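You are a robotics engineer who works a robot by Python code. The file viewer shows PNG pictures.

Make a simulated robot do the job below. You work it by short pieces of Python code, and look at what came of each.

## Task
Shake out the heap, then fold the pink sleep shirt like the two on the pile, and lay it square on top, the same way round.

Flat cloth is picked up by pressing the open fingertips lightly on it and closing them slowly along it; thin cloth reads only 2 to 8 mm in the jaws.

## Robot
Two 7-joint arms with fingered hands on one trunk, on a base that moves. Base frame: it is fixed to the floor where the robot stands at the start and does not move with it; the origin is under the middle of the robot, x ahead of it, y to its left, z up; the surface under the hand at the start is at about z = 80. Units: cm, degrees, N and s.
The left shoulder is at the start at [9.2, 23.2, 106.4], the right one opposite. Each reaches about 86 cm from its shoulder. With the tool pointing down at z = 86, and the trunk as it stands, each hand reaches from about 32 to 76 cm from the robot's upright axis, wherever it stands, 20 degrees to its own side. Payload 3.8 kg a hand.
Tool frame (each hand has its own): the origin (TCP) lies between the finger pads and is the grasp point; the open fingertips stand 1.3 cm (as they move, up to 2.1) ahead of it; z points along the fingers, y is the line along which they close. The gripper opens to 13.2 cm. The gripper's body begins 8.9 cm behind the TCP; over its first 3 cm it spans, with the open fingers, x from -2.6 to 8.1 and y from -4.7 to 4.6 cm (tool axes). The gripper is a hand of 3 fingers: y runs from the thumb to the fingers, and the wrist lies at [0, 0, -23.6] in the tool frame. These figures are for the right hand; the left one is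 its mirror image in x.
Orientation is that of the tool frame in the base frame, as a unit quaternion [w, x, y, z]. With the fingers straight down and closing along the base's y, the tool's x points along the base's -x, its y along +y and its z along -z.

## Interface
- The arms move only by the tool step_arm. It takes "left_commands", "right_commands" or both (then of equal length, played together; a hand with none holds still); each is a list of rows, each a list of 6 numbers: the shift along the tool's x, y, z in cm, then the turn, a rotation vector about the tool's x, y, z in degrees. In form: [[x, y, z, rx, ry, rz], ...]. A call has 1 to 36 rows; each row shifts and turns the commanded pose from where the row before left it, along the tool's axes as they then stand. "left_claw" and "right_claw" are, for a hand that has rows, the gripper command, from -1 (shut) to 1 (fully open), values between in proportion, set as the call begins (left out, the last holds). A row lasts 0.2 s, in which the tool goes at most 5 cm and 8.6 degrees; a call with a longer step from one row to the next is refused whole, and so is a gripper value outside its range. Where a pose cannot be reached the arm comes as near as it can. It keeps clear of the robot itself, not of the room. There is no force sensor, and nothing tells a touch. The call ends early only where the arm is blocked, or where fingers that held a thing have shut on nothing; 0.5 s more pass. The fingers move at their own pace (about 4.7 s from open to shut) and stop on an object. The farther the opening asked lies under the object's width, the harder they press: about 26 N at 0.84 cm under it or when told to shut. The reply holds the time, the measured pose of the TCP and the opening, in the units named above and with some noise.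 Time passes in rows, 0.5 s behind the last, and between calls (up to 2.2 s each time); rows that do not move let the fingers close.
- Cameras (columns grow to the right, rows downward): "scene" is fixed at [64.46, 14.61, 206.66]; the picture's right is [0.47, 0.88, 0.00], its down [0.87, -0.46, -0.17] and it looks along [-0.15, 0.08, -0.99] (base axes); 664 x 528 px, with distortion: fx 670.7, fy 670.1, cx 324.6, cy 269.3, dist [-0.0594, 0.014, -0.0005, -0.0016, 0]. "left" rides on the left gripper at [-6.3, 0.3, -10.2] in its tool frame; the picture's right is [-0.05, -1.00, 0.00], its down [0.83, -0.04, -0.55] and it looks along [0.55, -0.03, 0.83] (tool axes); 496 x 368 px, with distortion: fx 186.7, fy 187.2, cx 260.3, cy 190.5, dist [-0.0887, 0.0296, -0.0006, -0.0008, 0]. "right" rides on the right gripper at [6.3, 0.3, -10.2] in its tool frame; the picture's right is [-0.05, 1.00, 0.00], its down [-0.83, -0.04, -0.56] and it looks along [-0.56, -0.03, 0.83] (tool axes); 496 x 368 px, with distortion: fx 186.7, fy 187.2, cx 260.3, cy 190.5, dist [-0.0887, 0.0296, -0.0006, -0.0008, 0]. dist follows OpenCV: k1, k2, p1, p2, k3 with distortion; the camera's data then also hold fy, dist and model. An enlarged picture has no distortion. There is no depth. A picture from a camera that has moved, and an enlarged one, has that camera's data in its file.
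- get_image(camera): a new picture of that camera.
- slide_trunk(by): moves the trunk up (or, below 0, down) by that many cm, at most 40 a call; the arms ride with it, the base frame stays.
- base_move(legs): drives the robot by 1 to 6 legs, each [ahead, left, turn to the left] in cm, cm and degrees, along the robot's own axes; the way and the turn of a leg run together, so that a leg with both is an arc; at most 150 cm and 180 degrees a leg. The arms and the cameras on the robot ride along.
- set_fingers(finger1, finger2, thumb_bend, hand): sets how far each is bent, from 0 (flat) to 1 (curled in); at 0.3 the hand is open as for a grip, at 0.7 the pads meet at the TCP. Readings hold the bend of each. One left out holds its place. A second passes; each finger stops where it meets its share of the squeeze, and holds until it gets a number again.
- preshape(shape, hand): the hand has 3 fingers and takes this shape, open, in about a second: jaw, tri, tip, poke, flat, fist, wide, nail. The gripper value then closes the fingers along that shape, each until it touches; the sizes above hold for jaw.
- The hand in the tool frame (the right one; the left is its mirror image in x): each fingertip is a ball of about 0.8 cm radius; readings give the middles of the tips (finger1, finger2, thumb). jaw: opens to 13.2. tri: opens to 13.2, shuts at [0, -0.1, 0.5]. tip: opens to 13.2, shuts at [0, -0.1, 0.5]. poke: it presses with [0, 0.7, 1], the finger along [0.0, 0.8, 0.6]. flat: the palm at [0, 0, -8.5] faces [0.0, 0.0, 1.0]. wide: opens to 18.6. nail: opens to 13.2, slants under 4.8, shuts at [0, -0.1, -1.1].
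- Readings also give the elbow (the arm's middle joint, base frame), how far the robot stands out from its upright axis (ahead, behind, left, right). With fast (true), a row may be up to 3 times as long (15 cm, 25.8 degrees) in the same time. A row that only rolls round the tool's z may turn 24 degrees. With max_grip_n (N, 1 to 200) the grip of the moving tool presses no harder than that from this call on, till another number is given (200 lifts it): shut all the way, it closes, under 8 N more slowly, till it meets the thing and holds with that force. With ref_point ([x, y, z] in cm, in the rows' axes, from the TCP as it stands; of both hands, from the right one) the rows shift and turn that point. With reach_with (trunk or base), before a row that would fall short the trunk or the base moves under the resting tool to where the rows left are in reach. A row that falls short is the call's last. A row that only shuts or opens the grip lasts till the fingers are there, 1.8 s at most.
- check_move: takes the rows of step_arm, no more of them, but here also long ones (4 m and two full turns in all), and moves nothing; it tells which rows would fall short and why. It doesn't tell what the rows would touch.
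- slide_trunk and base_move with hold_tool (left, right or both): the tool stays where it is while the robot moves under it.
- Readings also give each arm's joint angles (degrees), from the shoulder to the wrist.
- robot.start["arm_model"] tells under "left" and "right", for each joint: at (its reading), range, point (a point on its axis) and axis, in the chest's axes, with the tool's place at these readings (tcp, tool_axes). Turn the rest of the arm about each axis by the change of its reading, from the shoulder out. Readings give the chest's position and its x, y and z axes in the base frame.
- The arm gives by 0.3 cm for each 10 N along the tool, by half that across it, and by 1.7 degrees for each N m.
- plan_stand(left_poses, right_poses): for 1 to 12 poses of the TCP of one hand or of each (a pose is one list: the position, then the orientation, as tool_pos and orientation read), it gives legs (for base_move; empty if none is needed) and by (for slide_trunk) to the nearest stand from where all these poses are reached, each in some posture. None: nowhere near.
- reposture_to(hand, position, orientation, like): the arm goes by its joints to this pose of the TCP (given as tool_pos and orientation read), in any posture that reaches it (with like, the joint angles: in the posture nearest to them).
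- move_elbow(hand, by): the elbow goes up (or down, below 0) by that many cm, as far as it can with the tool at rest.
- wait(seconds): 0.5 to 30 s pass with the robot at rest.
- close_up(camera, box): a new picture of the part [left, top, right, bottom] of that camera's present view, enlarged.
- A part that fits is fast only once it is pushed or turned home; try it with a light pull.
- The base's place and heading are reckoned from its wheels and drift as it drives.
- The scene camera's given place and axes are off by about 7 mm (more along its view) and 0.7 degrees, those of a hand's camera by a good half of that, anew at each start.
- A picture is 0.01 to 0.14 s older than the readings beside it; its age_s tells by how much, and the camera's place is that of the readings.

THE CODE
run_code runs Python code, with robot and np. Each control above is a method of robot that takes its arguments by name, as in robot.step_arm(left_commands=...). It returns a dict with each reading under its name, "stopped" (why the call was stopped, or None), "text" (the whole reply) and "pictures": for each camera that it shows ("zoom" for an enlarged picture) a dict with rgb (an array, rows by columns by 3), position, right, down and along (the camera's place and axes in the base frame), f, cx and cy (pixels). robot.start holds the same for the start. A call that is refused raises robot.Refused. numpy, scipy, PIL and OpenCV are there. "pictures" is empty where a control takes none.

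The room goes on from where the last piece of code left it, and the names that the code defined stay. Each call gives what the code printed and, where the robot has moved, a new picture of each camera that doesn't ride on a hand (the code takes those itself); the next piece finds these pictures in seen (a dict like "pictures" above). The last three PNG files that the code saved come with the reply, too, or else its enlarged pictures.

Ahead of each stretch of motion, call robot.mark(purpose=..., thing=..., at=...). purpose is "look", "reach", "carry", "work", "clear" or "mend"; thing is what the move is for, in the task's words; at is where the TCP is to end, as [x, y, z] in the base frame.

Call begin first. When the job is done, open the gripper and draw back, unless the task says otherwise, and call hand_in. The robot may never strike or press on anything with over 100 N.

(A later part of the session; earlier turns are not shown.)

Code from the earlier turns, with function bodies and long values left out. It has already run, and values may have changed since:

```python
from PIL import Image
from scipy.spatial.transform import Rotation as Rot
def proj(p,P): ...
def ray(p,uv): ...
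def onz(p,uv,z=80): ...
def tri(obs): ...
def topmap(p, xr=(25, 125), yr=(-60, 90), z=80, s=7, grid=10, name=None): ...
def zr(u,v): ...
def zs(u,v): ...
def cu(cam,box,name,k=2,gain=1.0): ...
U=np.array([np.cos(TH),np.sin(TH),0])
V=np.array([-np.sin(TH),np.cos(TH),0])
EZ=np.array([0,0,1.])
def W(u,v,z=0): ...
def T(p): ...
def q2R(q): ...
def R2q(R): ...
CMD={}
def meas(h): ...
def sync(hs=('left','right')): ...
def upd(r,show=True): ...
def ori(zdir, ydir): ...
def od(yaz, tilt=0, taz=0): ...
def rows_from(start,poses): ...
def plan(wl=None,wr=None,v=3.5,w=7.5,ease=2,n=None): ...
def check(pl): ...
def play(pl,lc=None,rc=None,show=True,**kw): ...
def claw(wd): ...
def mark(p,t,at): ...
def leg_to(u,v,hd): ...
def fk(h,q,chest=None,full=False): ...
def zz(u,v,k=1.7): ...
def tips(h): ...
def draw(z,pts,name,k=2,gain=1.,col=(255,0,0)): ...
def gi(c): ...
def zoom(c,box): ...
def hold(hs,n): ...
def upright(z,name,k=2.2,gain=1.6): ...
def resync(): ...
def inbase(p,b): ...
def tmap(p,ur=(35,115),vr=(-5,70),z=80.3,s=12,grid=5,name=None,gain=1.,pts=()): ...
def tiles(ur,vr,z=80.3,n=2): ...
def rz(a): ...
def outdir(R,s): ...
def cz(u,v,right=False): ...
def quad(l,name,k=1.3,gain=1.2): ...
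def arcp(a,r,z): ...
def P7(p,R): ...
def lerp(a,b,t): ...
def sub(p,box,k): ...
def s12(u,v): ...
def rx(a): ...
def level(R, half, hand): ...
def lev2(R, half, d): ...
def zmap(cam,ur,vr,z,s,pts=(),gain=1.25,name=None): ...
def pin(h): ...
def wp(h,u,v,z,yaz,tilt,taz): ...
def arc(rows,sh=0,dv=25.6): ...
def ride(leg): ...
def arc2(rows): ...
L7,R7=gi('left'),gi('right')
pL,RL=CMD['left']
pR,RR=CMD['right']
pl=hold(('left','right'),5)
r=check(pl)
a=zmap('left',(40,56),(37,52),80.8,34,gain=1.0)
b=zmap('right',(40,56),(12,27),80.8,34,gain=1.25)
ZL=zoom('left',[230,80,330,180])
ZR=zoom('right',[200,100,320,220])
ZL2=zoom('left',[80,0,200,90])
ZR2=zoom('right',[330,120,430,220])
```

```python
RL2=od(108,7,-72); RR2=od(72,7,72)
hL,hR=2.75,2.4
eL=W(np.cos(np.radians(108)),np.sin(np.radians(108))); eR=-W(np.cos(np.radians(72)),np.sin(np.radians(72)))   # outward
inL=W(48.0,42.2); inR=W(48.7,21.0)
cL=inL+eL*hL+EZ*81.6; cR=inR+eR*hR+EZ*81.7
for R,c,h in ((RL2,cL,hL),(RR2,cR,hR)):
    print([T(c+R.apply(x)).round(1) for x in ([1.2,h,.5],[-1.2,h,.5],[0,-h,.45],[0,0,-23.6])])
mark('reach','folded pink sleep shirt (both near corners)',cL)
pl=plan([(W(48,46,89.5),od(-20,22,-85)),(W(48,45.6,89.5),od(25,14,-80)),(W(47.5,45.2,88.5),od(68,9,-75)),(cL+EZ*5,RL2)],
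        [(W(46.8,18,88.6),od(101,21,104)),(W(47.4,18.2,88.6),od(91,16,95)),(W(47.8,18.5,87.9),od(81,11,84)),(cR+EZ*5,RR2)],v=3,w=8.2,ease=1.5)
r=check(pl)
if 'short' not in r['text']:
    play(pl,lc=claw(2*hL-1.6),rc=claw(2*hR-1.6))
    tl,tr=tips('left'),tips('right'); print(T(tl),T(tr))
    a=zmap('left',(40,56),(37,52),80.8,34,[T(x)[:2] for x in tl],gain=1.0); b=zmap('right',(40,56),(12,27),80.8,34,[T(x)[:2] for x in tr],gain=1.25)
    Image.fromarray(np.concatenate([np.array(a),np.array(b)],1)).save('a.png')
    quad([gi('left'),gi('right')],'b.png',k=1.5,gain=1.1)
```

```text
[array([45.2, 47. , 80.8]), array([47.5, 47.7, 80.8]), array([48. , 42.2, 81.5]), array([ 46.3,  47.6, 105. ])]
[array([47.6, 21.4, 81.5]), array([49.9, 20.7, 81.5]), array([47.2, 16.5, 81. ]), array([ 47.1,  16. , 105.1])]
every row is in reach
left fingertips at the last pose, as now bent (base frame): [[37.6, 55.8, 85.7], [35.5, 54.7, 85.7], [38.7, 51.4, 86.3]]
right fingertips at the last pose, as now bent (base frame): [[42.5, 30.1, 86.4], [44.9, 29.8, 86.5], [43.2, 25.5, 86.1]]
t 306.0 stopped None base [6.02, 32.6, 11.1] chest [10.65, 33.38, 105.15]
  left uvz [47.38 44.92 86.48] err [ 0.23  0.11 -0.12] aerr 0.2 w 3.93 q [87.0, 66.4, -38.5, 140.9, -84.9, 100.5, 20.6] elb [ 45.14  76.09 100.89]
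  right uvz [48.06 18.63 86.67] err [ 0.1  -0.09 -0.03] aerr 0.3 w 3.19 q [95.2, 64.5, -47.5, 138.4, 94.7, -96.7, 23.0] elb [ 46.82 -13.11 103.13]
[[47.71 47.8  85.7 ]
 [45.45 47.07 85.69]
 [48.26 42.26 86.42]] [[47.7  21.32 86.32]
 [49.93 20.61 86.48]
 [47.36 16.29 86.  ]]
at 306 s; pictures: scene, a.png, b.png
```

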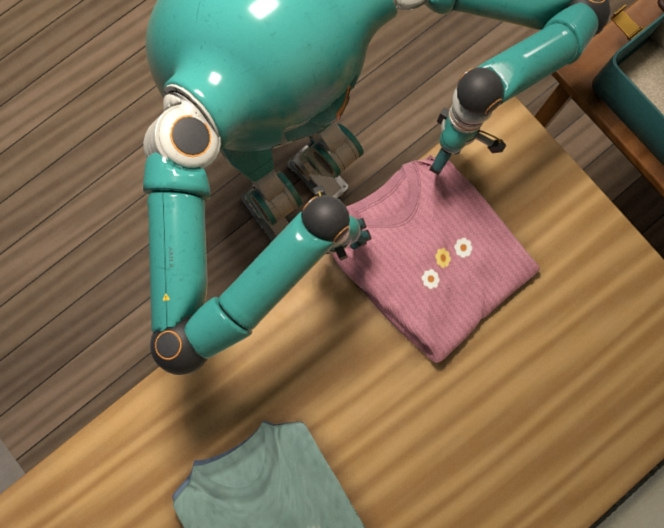

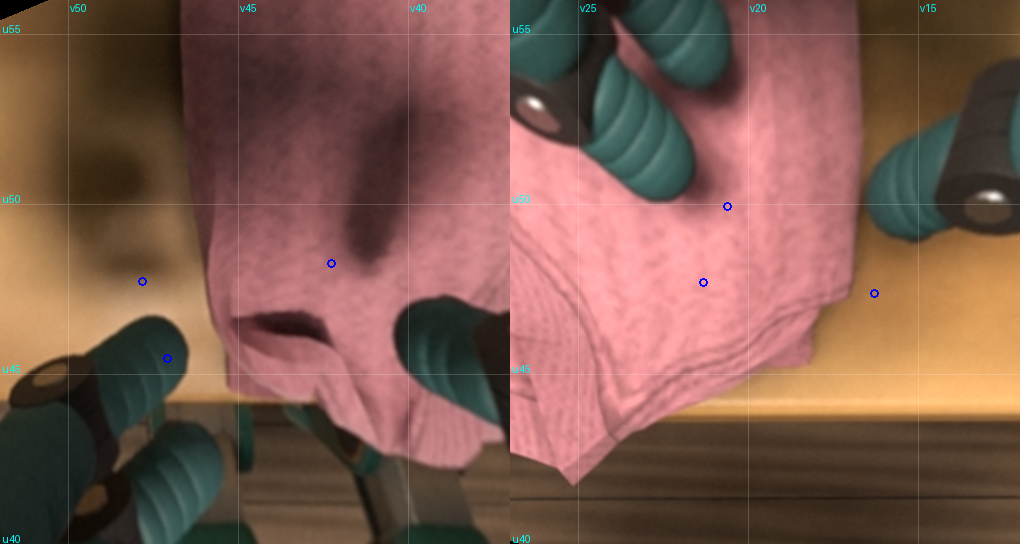

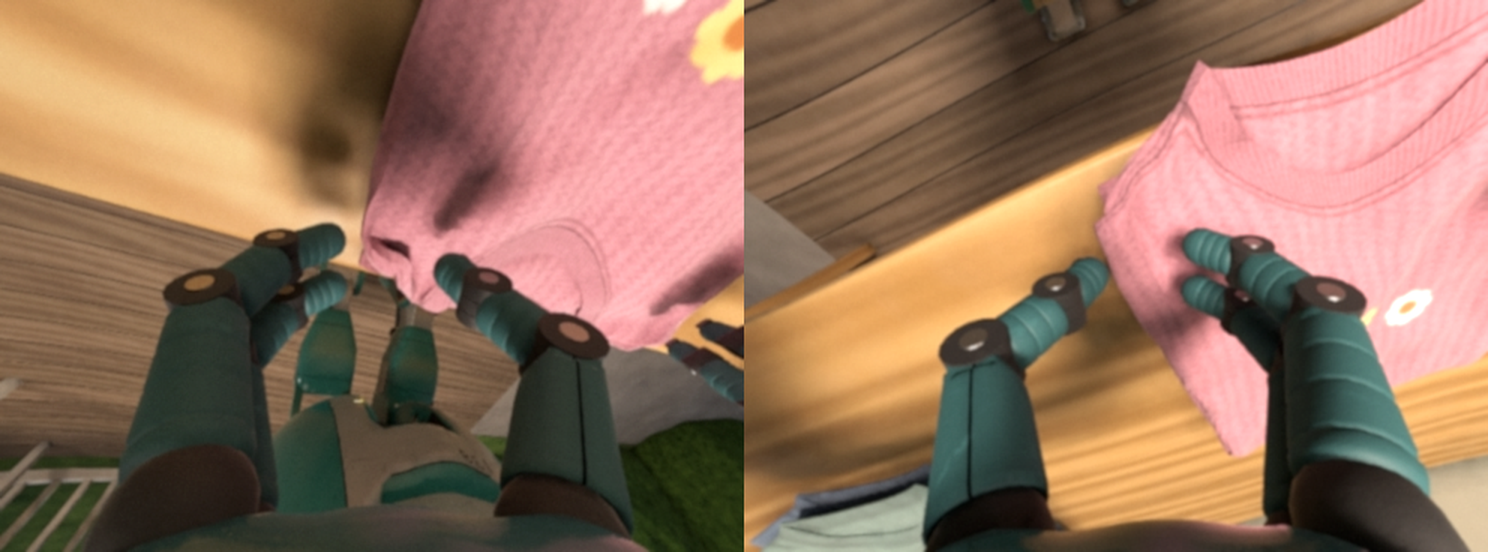

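```python
hR=2.7; inR=W(49.0,21.0); cR=inR+eR*hR+EZ*81.65; cL=inL+eL*hL+EZ*81.55+W(0,-.1)
pl=plan([(cL+EZ*2.2,RL2),(cL,RL2)],[(cR+EZ*2.6,RR2),(cR,RR2)],v=1.5)
r=check(pl)
if 'short' not in r['text']:
    play(pl,rc=claw(2*hR-1.6))
    print(T(tips('left')),T(tips('right')))
    a=zoom('left',[180,110,350,236]); b=zoom('right',[180,110,350,236]); quad([a,b],'b.png',k=1.4,gain=1.2)
```

```text
every row is in reach
left fingertips at the last pose, as now bent (base frame): [[37.4, 56.2, 80.6], [35.3, 55.0, 80.6], [39.0, 50.9, 81.4]]
right fingertips at the last pose, as now bent (base frame): [[42.8, 30.1, 81.4], [45.1, 29.8, 81.5], [43.4, 25.1, 81.0]]
t 307.7 stopped None base [6.03, 32.6, 11.0] chest [10.62, 33.38, 105.17]
  left uvz [47.41 44.79 81.51] err [ 0.26  0.08 -0.04] aerr 0.1 w 3.97 q [80.2, 65.4, -42.9, 141.6, -95.1, 97.2, 18.4] elb [43.98 76.53 97.9 ]
  right uvz [48.3  18.37 81.93] err [ 0.14 -0.06  0.28] aerr 0.4 w 3.82 q [88.6, 64.3, -51.3, 139.2, 85.4, -93.3, 20.8] elb [ 45.86 -13.84 100.21]
[[47.75 47.67 80.72]
 [45.48 46.94 80.71]
 [48.34 42.01 81.41]] [[48.04 21.25 81.74]
 [50.24 20.61 81.79]
 [47.38 15.75 81.13]]
at 310 s; pictures: scene, b.png
```

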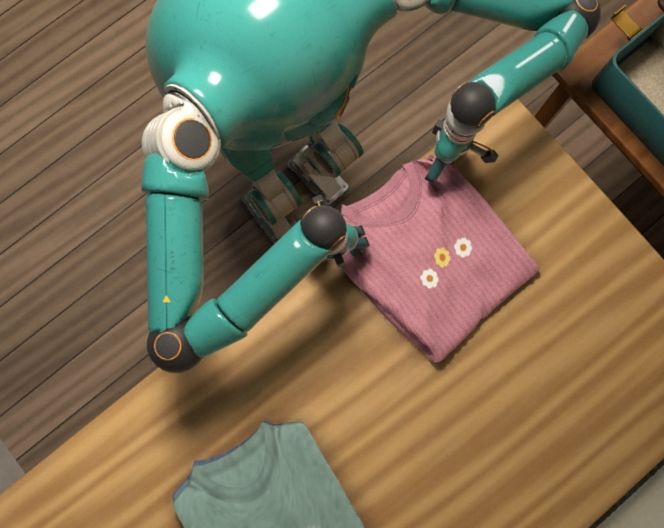

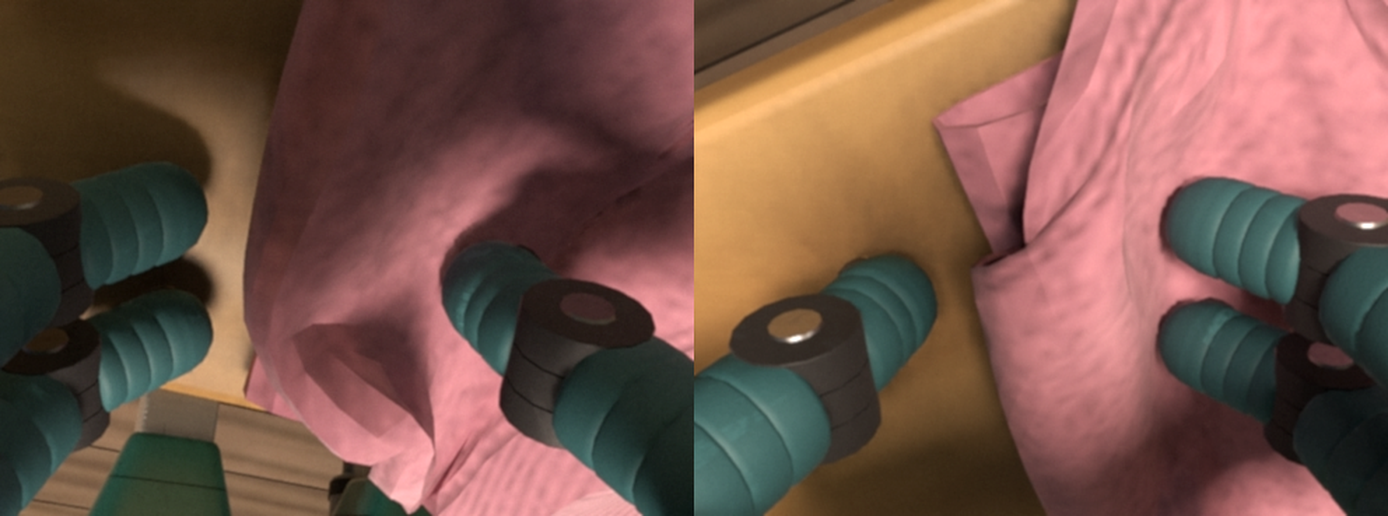

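```python
pl={'left':[],'right':[]}
for k in range(12):
    f=min(1,(k+1)/7.)
    pl['left'].append((cL-eL*1.6*f-EZ*(.15*min(1,k+1)+.1*f),RL2)); pl['right'].append((cR-eR*1.5*f-EZ*.05*f,RR2))
r=check(pl)
if 'short' not in r['text']:
    play(pl,lc=-1,rc=-1)
    print(T(tips('left')),T(tips('right')))
    a=zoom('left',[180,110,350,236]); b=zoom('right',[180,110,350,236]); quad([a,b],'b.png',k=1.4,gain=1.2)
    quad([gi('left'),gi('right')],'a.png',k=1.5,gain=1.1)
```

```text
every row is in reach
left fingertips at the last pose, as now bent (base frame): [[38.1, 54.9, 80.4], [36.1, 53.6, 80.4], [39.8, 49.4, 81.1]]
right fingertips at the last pose, as now bent (base frame): [[43.0, 31.8, 81.5], [45.4, 31.6, 81.5], [43.5, 26.3, 80.9]]
t 315.6 stopped None base [6.03, 32.6, 11.1] chest [10.61, 33.39, 105.1]
  left uvz [47.94 43.31 81.43] err [0.29 0.12 0.13] aerr 0.3 w 0.48 q [82.9, 62.7, -45.5, 140.0, -96.0, 97.4, 19.9] elb [45.33 75.12 97.7 ]
  right uvz [48.75 19.86 82.01] err [ 0.12 -0.    0.41] aerr 0.6 w 0.63 q [90.3, 61.2, -52.2, 137.4, 84.9, -94.3, 22.1] elb [ 46.98 -12.33  99.82]
[[49.07 43.75 80.87]
 [46.73 43.06 80.95]
 [48.43 41.79 81.39]] [[47.99 21.48 81.6 ]
 [50.37 20.99 81.84]
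 [48.67 19.53 81.68]]
at 316 s; pictures: scene, b.png, a.png
```

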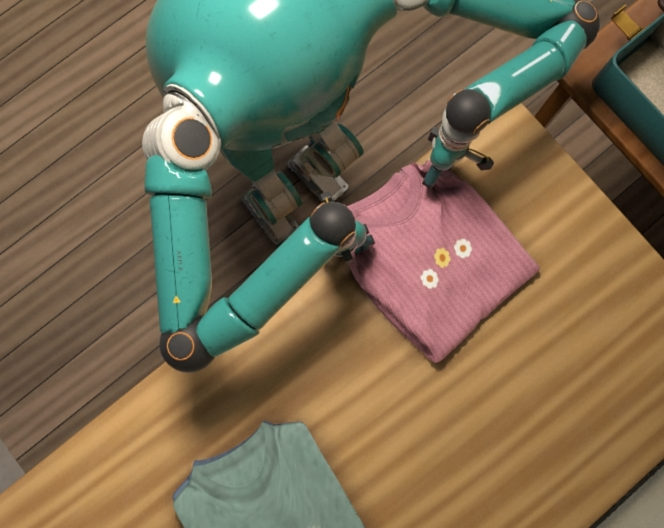

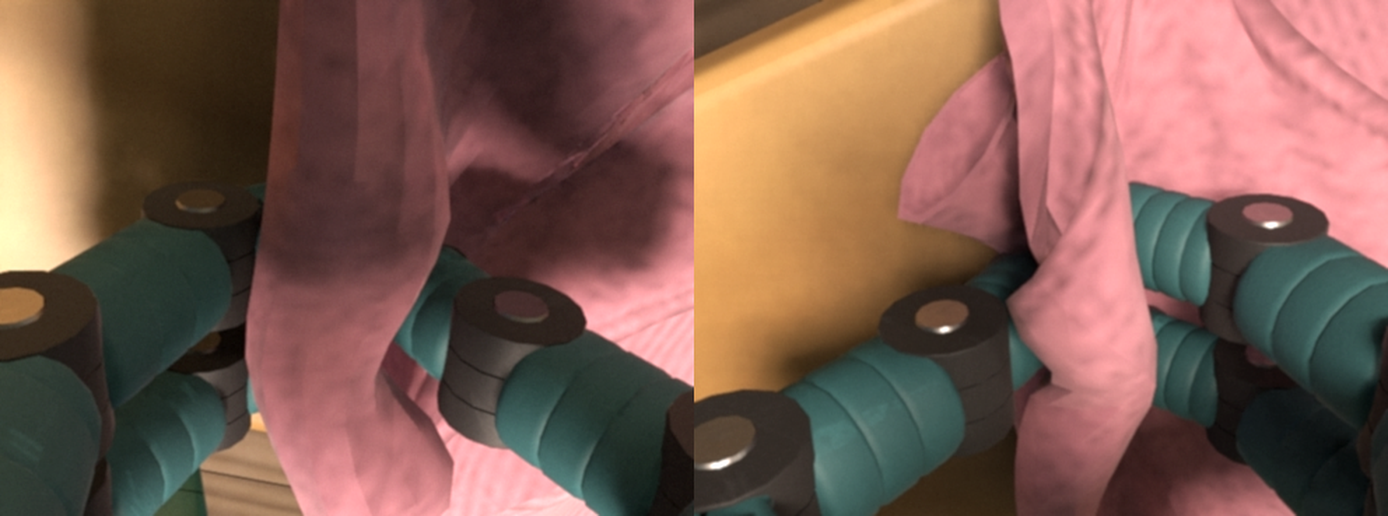

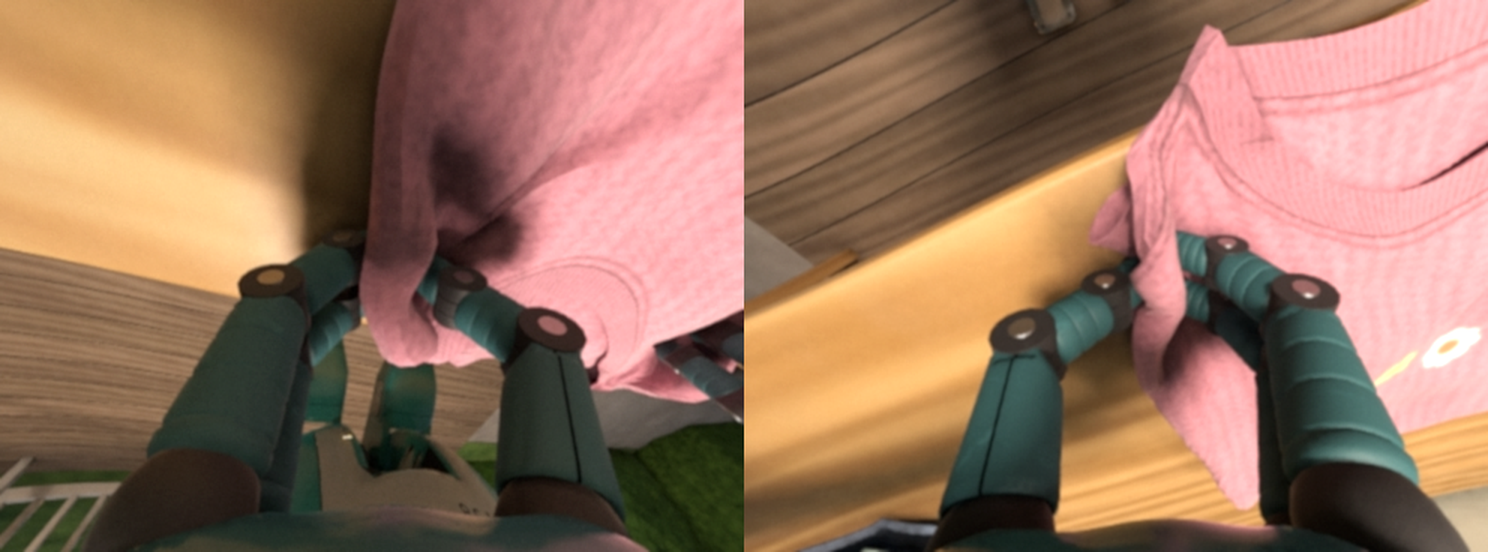

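```python
mark('carry','folded pink sleep shirt (onto the pile)',W(70,-20,86))
pL,_=CMD['left']; pR,_=CMD['right']
pl=plan([(pL+W(.2,0,2.5),RL2),(pL+W(1.5,.1,7),RL2)],[(pR+W(.2,0,2.5),RR2),(pR+W(1.5,-.1,7),RR2)],v=2)
r=check(pl)
if 'short' not in r['text']:
    play(pl)
    a=zoom('left',[150,90,400,276]); b=zoom('right',[130,90,380,276]); quad([a,b],'b.png',k=1.4,gain=1.2)
    quad([gi('left'),gi('right')],'a.png',k=1.5,gain=1.1)
```

```text
every row is in reach
left fingertips at the last pose, as now bent (base frame): [[40.8, 53.0, 87.7], [38.7, 51.8, 87.7], [40.6, 50.9, 88.1]]
right fingertips at the last pose, as now bent (base frame): [[44.3, 30.7, 88.3], [46.7, 30.6, 88.4], [45.3, 28.8, 88.3]]
t 317.3 stopped None base [6.02, 32.6, 11.1] chest [10.66, 33.37, 105.24]
  left uvz [49.43 43.37 88.17] err [ 0.28  0.07 -0.13] aerr 0.2 w 0.44 q [93.8, 65.1, -43.2, 135.7, -83.4, 99.4, 19.4] elb [ 46.66  74.65 103.01]
  right uvz [50.22 19.65 88.68] err [ 0.1  -0.11  0.08] aerr 0.2 w 0.59 q [98.0, 62.0, -46.7, 132.8, 96.3, -99.0, 20.6] elb [ 47.94 -11.71 103.79]
at 320 s; pictures: scene, b.png, a.png
```

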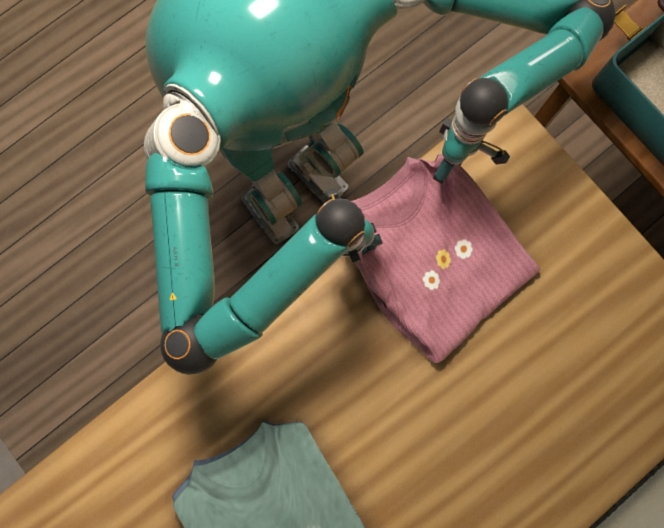

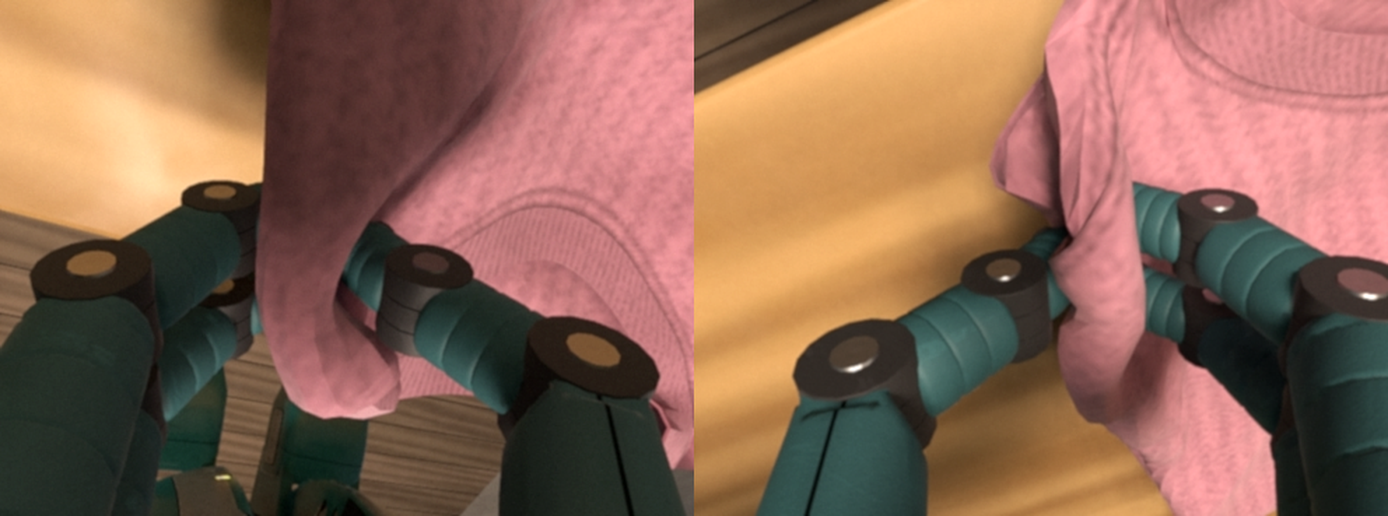

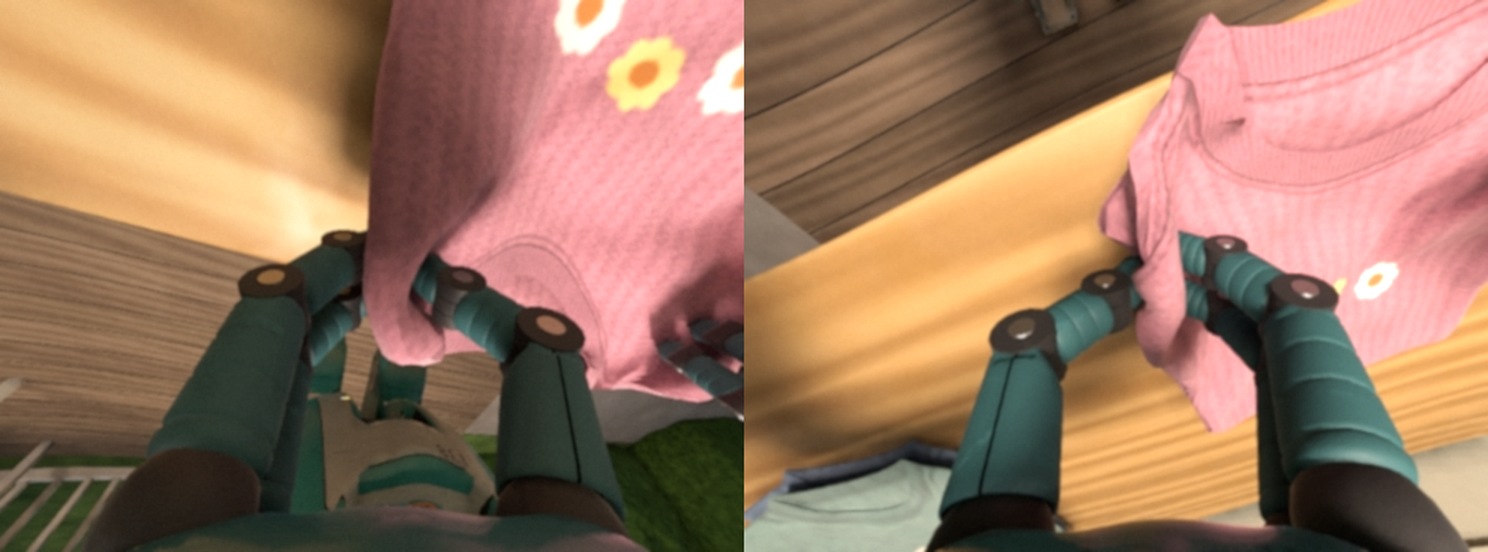

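```python
L8,R8=gi('left'),gi('right')
P=[W(44.3,45.2,80.3),W(48,45.2,80.3),W(52,45.3,80.3),W(56,45.3,80.3),W(44.3,40,80.3),W(44.3,32,80.3)]
draw(L8,P,'a.png',k=2,gain=1.2)
Z=zoom('scene',[380,120,500,230]); draw(Z,[p+W(.1,1.1) for p in P],'b.png',k=1.3,gain=1.2)
draw(R8,[W(44.8,v,80.3) for v in (18.3,24,30,38,45)],'c.png',k=2,gain=1.1)
```

```text
at 320 s; pictures: a.png, b.png, c.png
```

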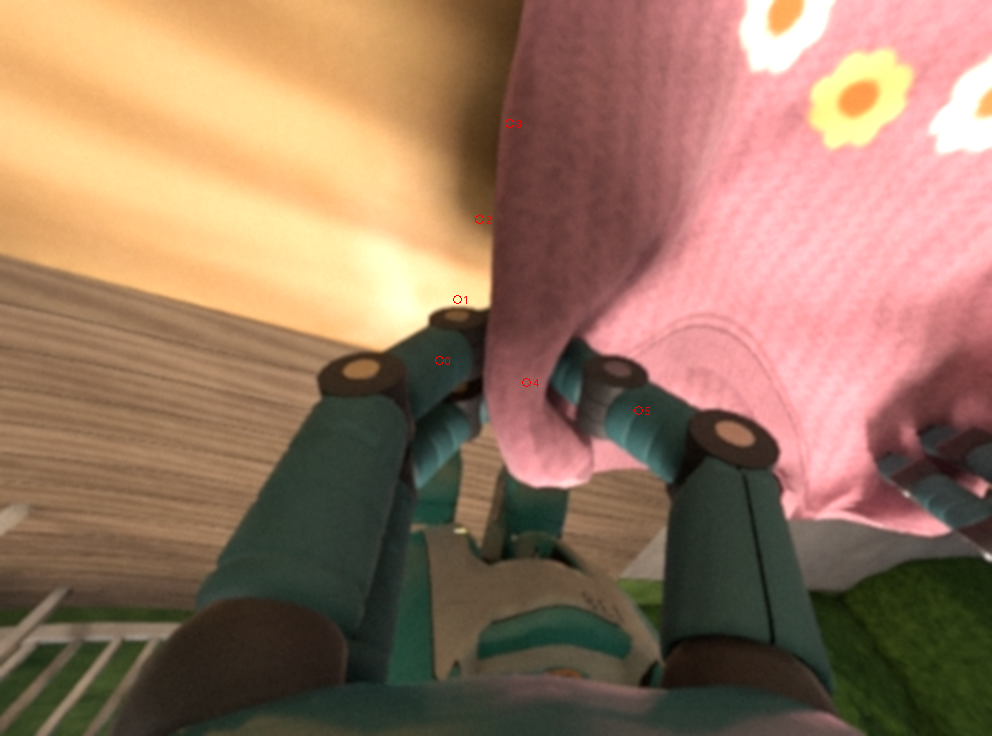

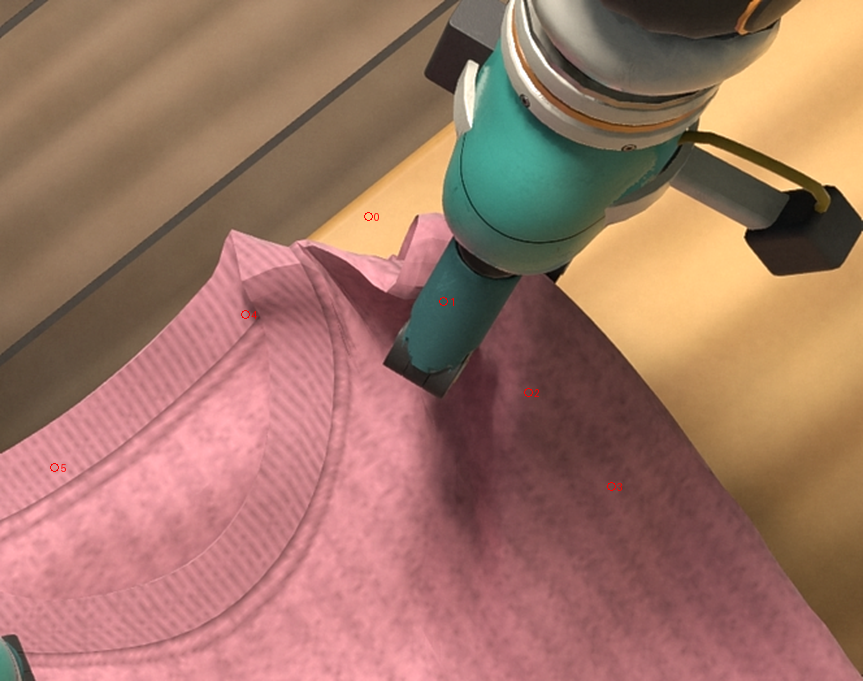

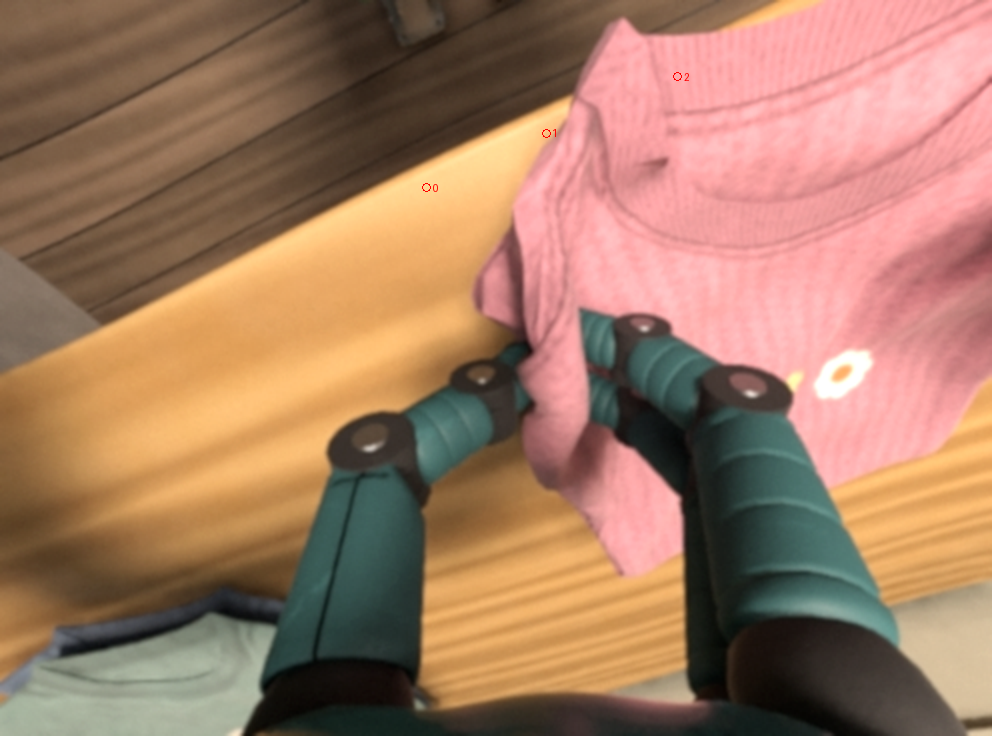

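```python
def Rv(ax,a): return Rot.from_rotvec(np.asarray(ax,float)*np.radians(a))
print(T(CMD['left'][0]),T(CMD['right'][0]))
dL=T(CMD['left'][0]); dR=T(CMD['right'][0]); mid0=(dL+dR)/2; HALF=(dL-dR)/2; print(mid0,HALF)
def pair(u,v,z,pitch,lean,hd=0,spread=0):
    Z=Rv(EZ,hd); out=[]
    for s,R0_ in ((1,RL2),(-1,RR2)):
        R=Z*Rv(-V,pitch)*Rv(U,-s*lean)*R0_
        p=W(u,v,z)+Z.apply(s*W(HALF[0],HALF[1]+spread,HALF[2]))
        out.append((p,R))
    return out
a,b=pair(60,31,100,20,20); print(T(a[1].apply([0,0,1])),T(b[1].apply([0,0,1])))
def path(rows):
    x=[pair(*r_) for r_ in rows]; return [i[0] for i in x],[i[1] for i in x]
for p1,p2,ln in ((15,30,20),(25,35,20),(25,35,10),(10,30,30),(20,25,20)):
    a,b=path([(54,31.5,98,p1*.3,ln*.4),(62,31.5,108,p1*.7,ln*.8),(66,31.5,118.5,p1,ln),(78,31.5,117.5,(p1+p2)/2,ln),(86.5,31.5,113,p2,ln),(75,31.5,103,p1*.8,ln*.8),(63,31.5,92,5,10),(58,31.5,86.5,0,5)])
    pl=plan(a,b,v=3.7)
    kw={h+'_commands':rows_from(CMD[h],pl[h][::2]) for h in pl}
    print(p1,p2,ln,len(pl['left']),robot.check_move(**kw)['text'].split('left fingertips')[0][:600])
```

```text
[49.14 43.29 88.3 ] [50.13 19.76 88.6 ]
[49.64 31.53 88.45] [-0.49 11.77 -0.15]
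[ 0.34 -0.45 -0.83] [ 0.34  0.45 -0.83]
15 30 20 28 every row is in reach

25 35 20 28 every row is in reach

25 35 10 28 every row is in reach

10 30 30 28 every row is in reach

20 25 20 28 every row is in reach
at 320 s; pictures: scene
```

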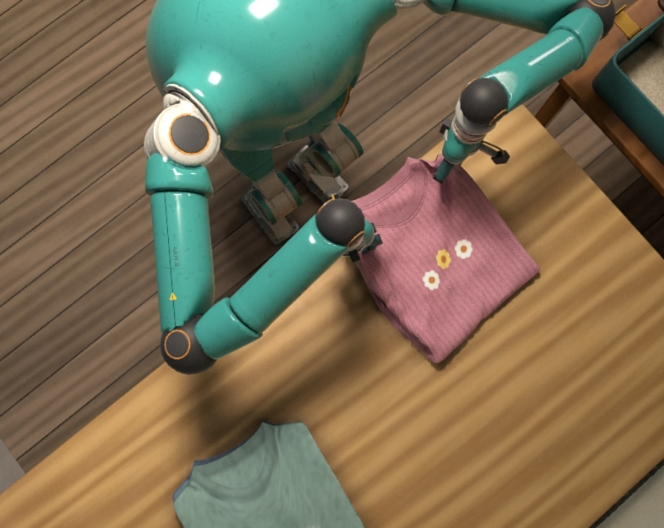

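```python
a,b=path([(53.5,31.6,97.5,2,8,0,.1),(60,31.8,106,6,16,0,.25),(64,32,112,9,20,0,.3),(65.5,32,118.5,10,22,0,.3)])
pl=plan(a,b,v=2.8,ease=3)
r=check(pl)
if 'short' not in r['text']:
    play(pl)
    quad([gi('left'),gi('right')],'a.png',k=1.5,gain=1.1)
    Z=zoom('scene',[300,140,600,380]); draw(Z,[],'b.png',k=1.3,gain=1.1)
```

```text
every row is in reach
left fingertips at the last pose, as now bent (base frame): [[56.3, 56.6, 117.7], [54.2, 55.5, 117.7], [55.9, 54.7, 118.8]]
right fingertips at the last pose, as now bent (base frame): [[59.9, 34.1, 118.8], [62.3, 33.9, 119.2], [60.9, 32.4, 118.2]]
t 323.1 stopped None base [6.03, 32.6, 11.1] chest [10.71, 33.39, 105.06]
  left uvz [ 65.19  44.05 118.28] err [ 0.19 -0.01 -0.07] aerr 0.4 w 0.42 q [127.9, 65.9, -41.5, 82.5, -68.9, 103.9, -14.0] elb [ 46.87  71.14 117.09]
  right uvz [ 66.18  19.87 118.63] err [ 0.19 -0.06 -0.02] aerr 0.4 w 0.57 q [129.9, 60.6, -42.4, 78.4, 108.8, -104.0, -13.6] elb [ 48.09  -7.36 117.7 ]
at 324 s; pictures: scene, a.png, b.png
```

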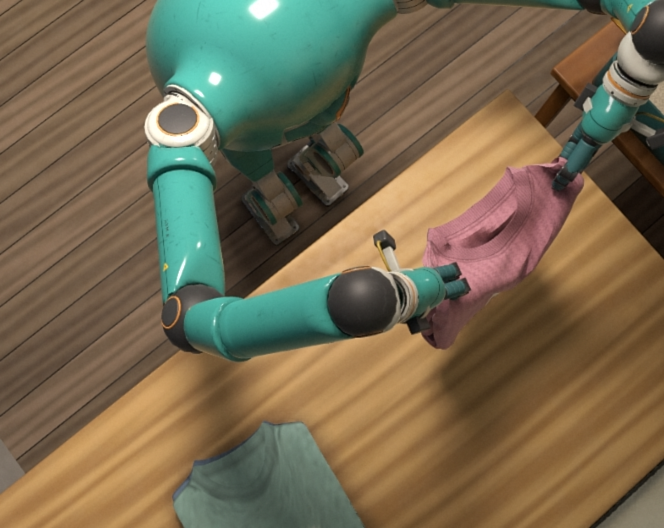

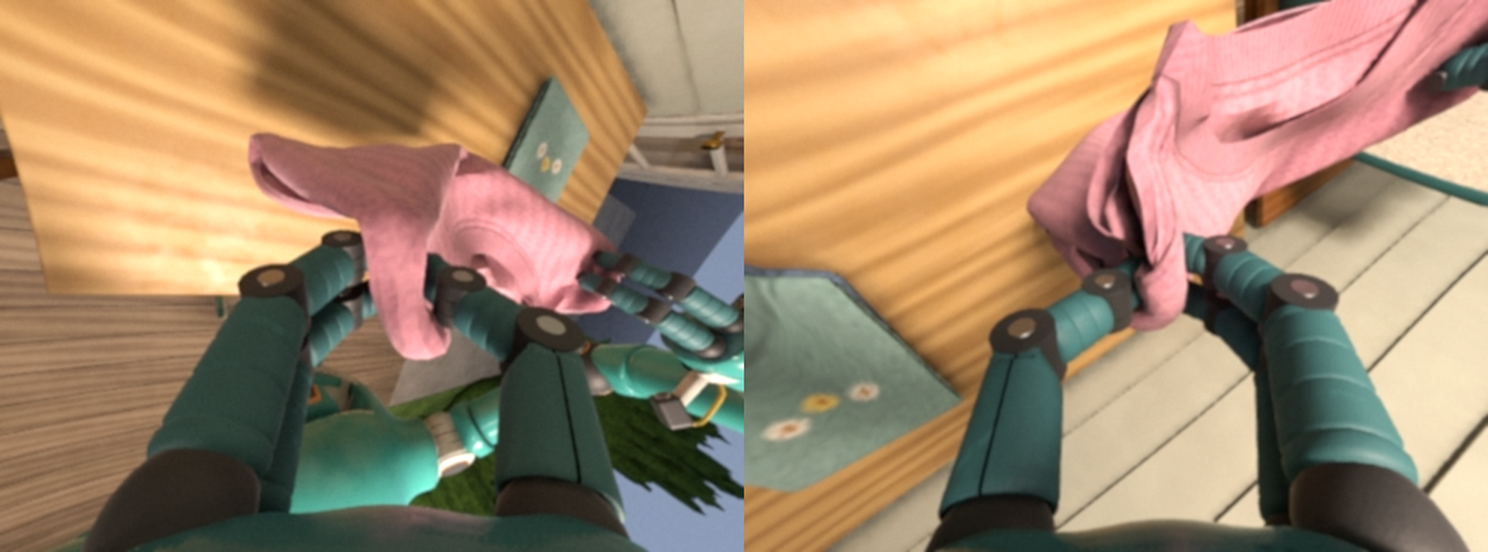

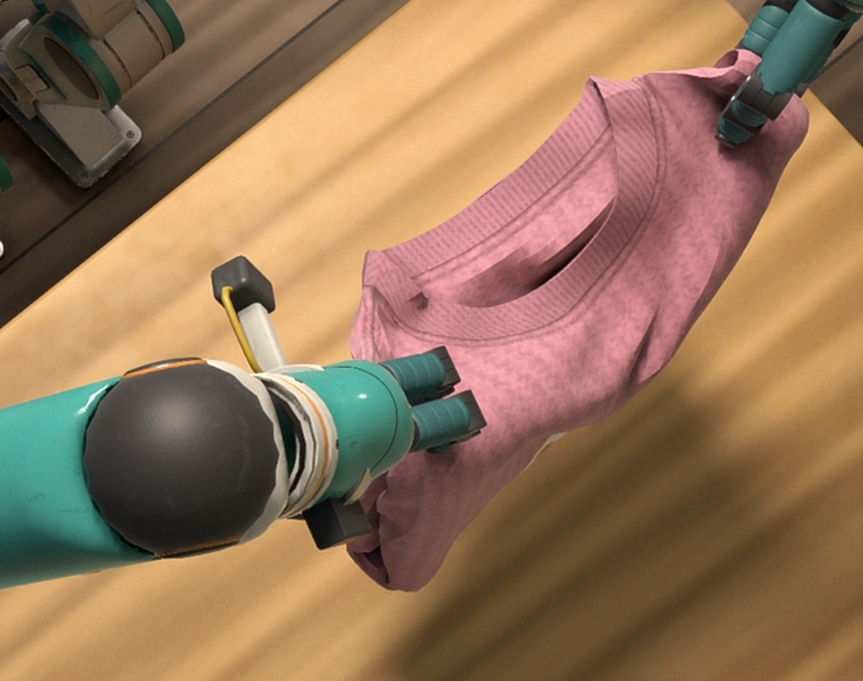

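```python
leg=leg_to(23.6,-15.9,-8.0); print(leg)
r=ride([leg])
quad([gi('left'),gi('right')],'a.png',k=1.5,gain=1.1)
print(T(CMD['left'][0]),T(CMD['right'][0]))
```

```text
[14.603880986074676, -45.7632412400214, -7.699999999999999]
t 328.8 stopped None base [26.17, -10.67, 3.2] chest [30.66, -10.24, 105.08]
  left uvz [ 77.61  -9.52 118.26] err [ 0.18 -0.04 -0.07] aerr 0.4 w 0.42 q [127.8, 65.9, -41.4, 82.5, -69.0, 103.8, -14.1] elb [ 63.27  19.77 117.09]
  right uvz [ 75.15 -33.59 118.62] err [ 0.18 -0.09 -0.02] aerr 0.4 w 0.57 q [129.8, 60.6, -42.4, 78.4, 108.8, -104.0, -13.6] elb [ 53.47 -58.11 117.61]
base uv [ 23.54 -15.63   0.  ]
[ 77.43  -9.48 118.33] [ 74.97 -33.5  118.64]
at 329 s; pictures: scene, a.png
```

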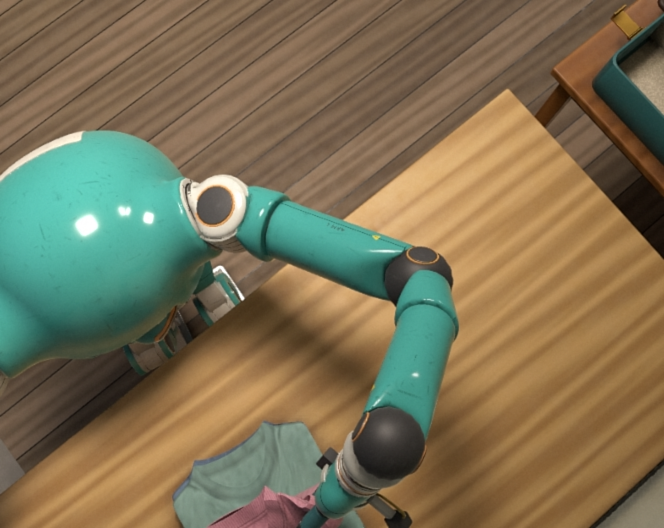

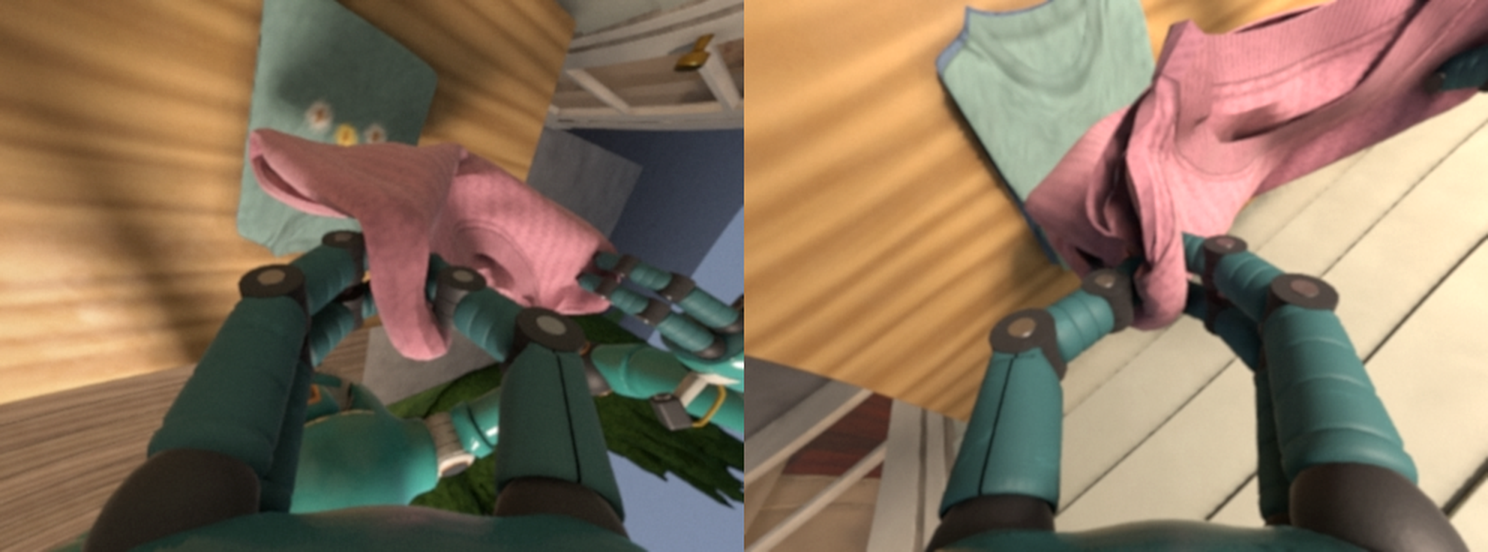

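```python
pile=[(64.1,-11.4),(68.8,-5.6),(99.5,-10.2),(96.2,-36),(65.1,-32.1),(62.2,-25.5)]
L9,R9,S9=gi('left'),gi('right'),gi('scene')
a=zmap('left',(56,106),(-44,2),84.3,14,pile,gain=1.4); b=zmap('right',(56,106),(-44,2),84.3,14,pile,gain=1.2)
Image.fromarray(np.concatenate([np.array(a),np.array(b)],1)).save('a.png')
print(T(L9['position']),T(R9['position']))
ZL=zoom('left',[130,0,380,186]); ZR=zoom('right',[90,0,340,186]); quad([ZL,ZR],'b.png',k=1.5,gain=1.3)
```

```text
[ 82.49  -3.31 127.2 ] [ 66.94 -35.33 127.27]
at 329 s; pictures: a.png, b.png
```

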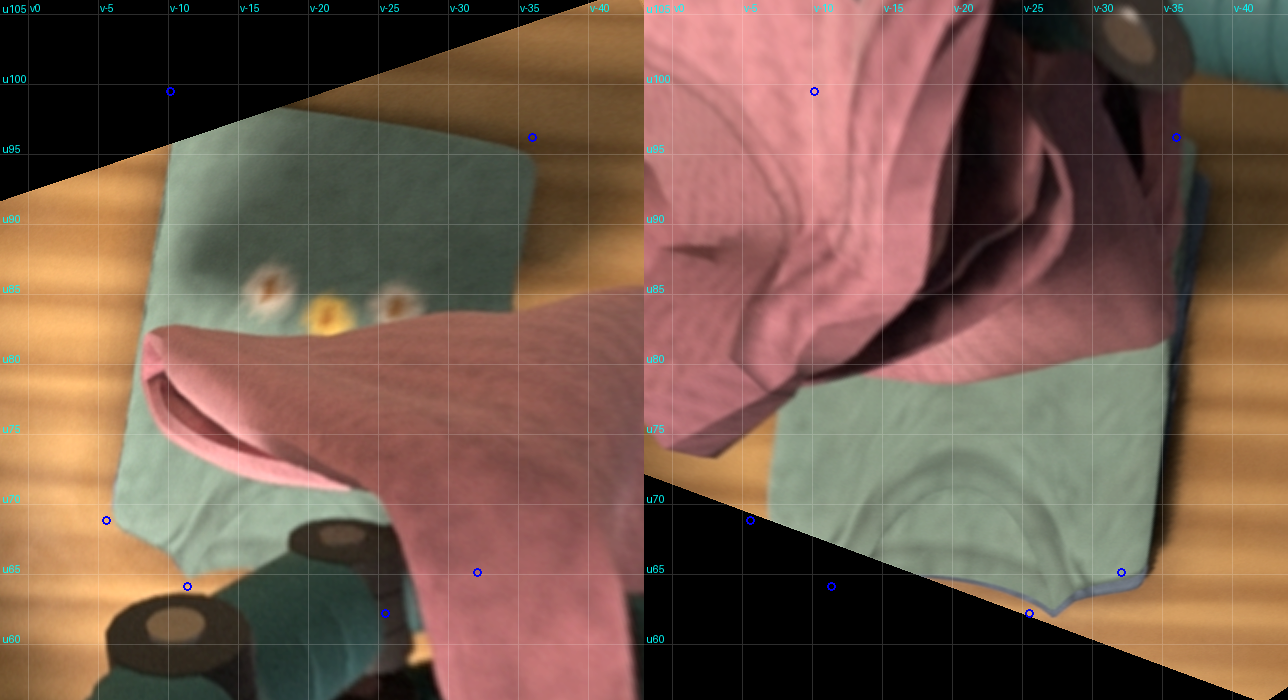

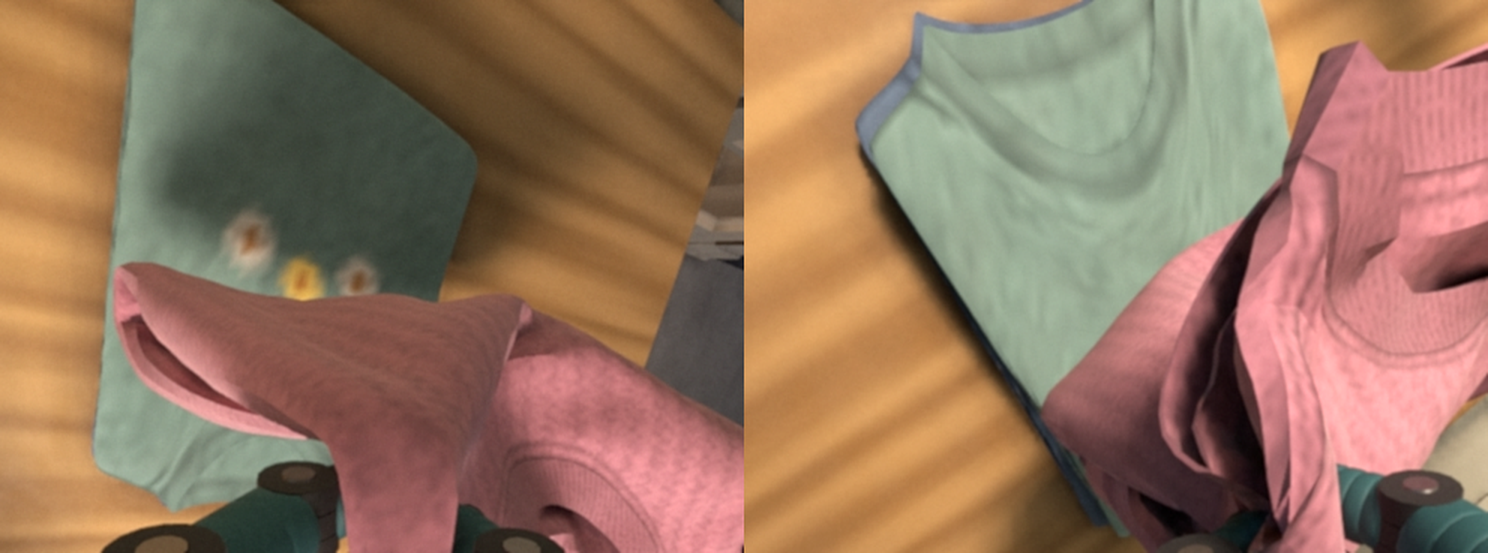

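```python
PA=np.radians(-7.7); PO=np.array([66.95,-19.75])
def P2T(a,b): return PO+a*np.array([np.cos(PA),np.sin(PA)])+b*np.array([-np.sin(PA),np.cos(PA)])
def T2P(x): d=np.asarray(x)[:2]-PO; return np.round([d@[np.cos(PA),np.sin(PA)],d@[-np.sin(PA),np.cos(PA)]],2)
HD=-8.8
def ppath(rows): return path([(*P2T(a,b),z,p,l,HD,s) for a,b,z,p,l,s in rows])
a,b=ppath([(19,-.6,117,15,21,.3),(26.7,-.6,112.5,20,20,.3)])
pl=plan(a,b,v=2.0,ease=3)
r=check(pl)
if 'short' not in r['text']:
    play(pl)
    L9,R9=gi('left'),gi('right'); print(T(L9['position']),T(R9['position']))
    quad([L9,R9],'c.png',k=1.5,gain=1.2)
    pl_=[P2T(*x) for x in ((31,13.2),(31,-13.2),(0,13.5),(0,-13.5),(31,0))]
    a=zmap('left',(66,112),(-44,2),84.3,14,pl_,gain=1.4); b=zmap('right',(66,112),(-44,2),84.3,14,pl_,gain=1.2)
    Image.fromarray(np.concatenate([np.array(a),np.array(b)],1)).save('a.png')
    ZL=zoom('left',[100,30,350,216]); ZR=zoom('right',[110,60,360,246]); quad([ZL,ZR],'b.png',k=1.5,gain=1.3)
```

```text
every row is in reach
left fingertips at the last pose, as now bent (base frame): [[96.6, 7.3, 112.2], [94.4, 6.6, 111.7], [95.7, 5.6, 112.9]]
right fingertips at the last pose, as now bent (base frame): [[96.5, -15.6, 112.6], [98.8, -16.0, 113.3], [97.4, -17.4, 112.3]]
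t 332.9 stopped None base [26.18, -10.69, 3.2] chest [30.68, -10.26, 105.05]
  left uvz [ 94.83 -11.9  112.35] err [0.14 0.02 0.  ] aerr 0.6 w 0.36 q [127.4, 51.5, -49.0, 50.5, -86.2, 92.0, -44.4] elb [ 66.43  12.11 115.61]
  right uvz [ 92.05 -36.12 112.57] err [ 0.08 -0.19 -0.08] aerr 0.6 w 0.57 q [129.6, 45.7, -48.0, 44.8, 90.4, -92.5, -43.6] elb [ 57.98 -50.96 116.22]
[ 98.05  -5.72 122.13] [ 82.49 -37.13 119.86]
at 340 s; pictures: scene, c.png, a.png, b.png
```

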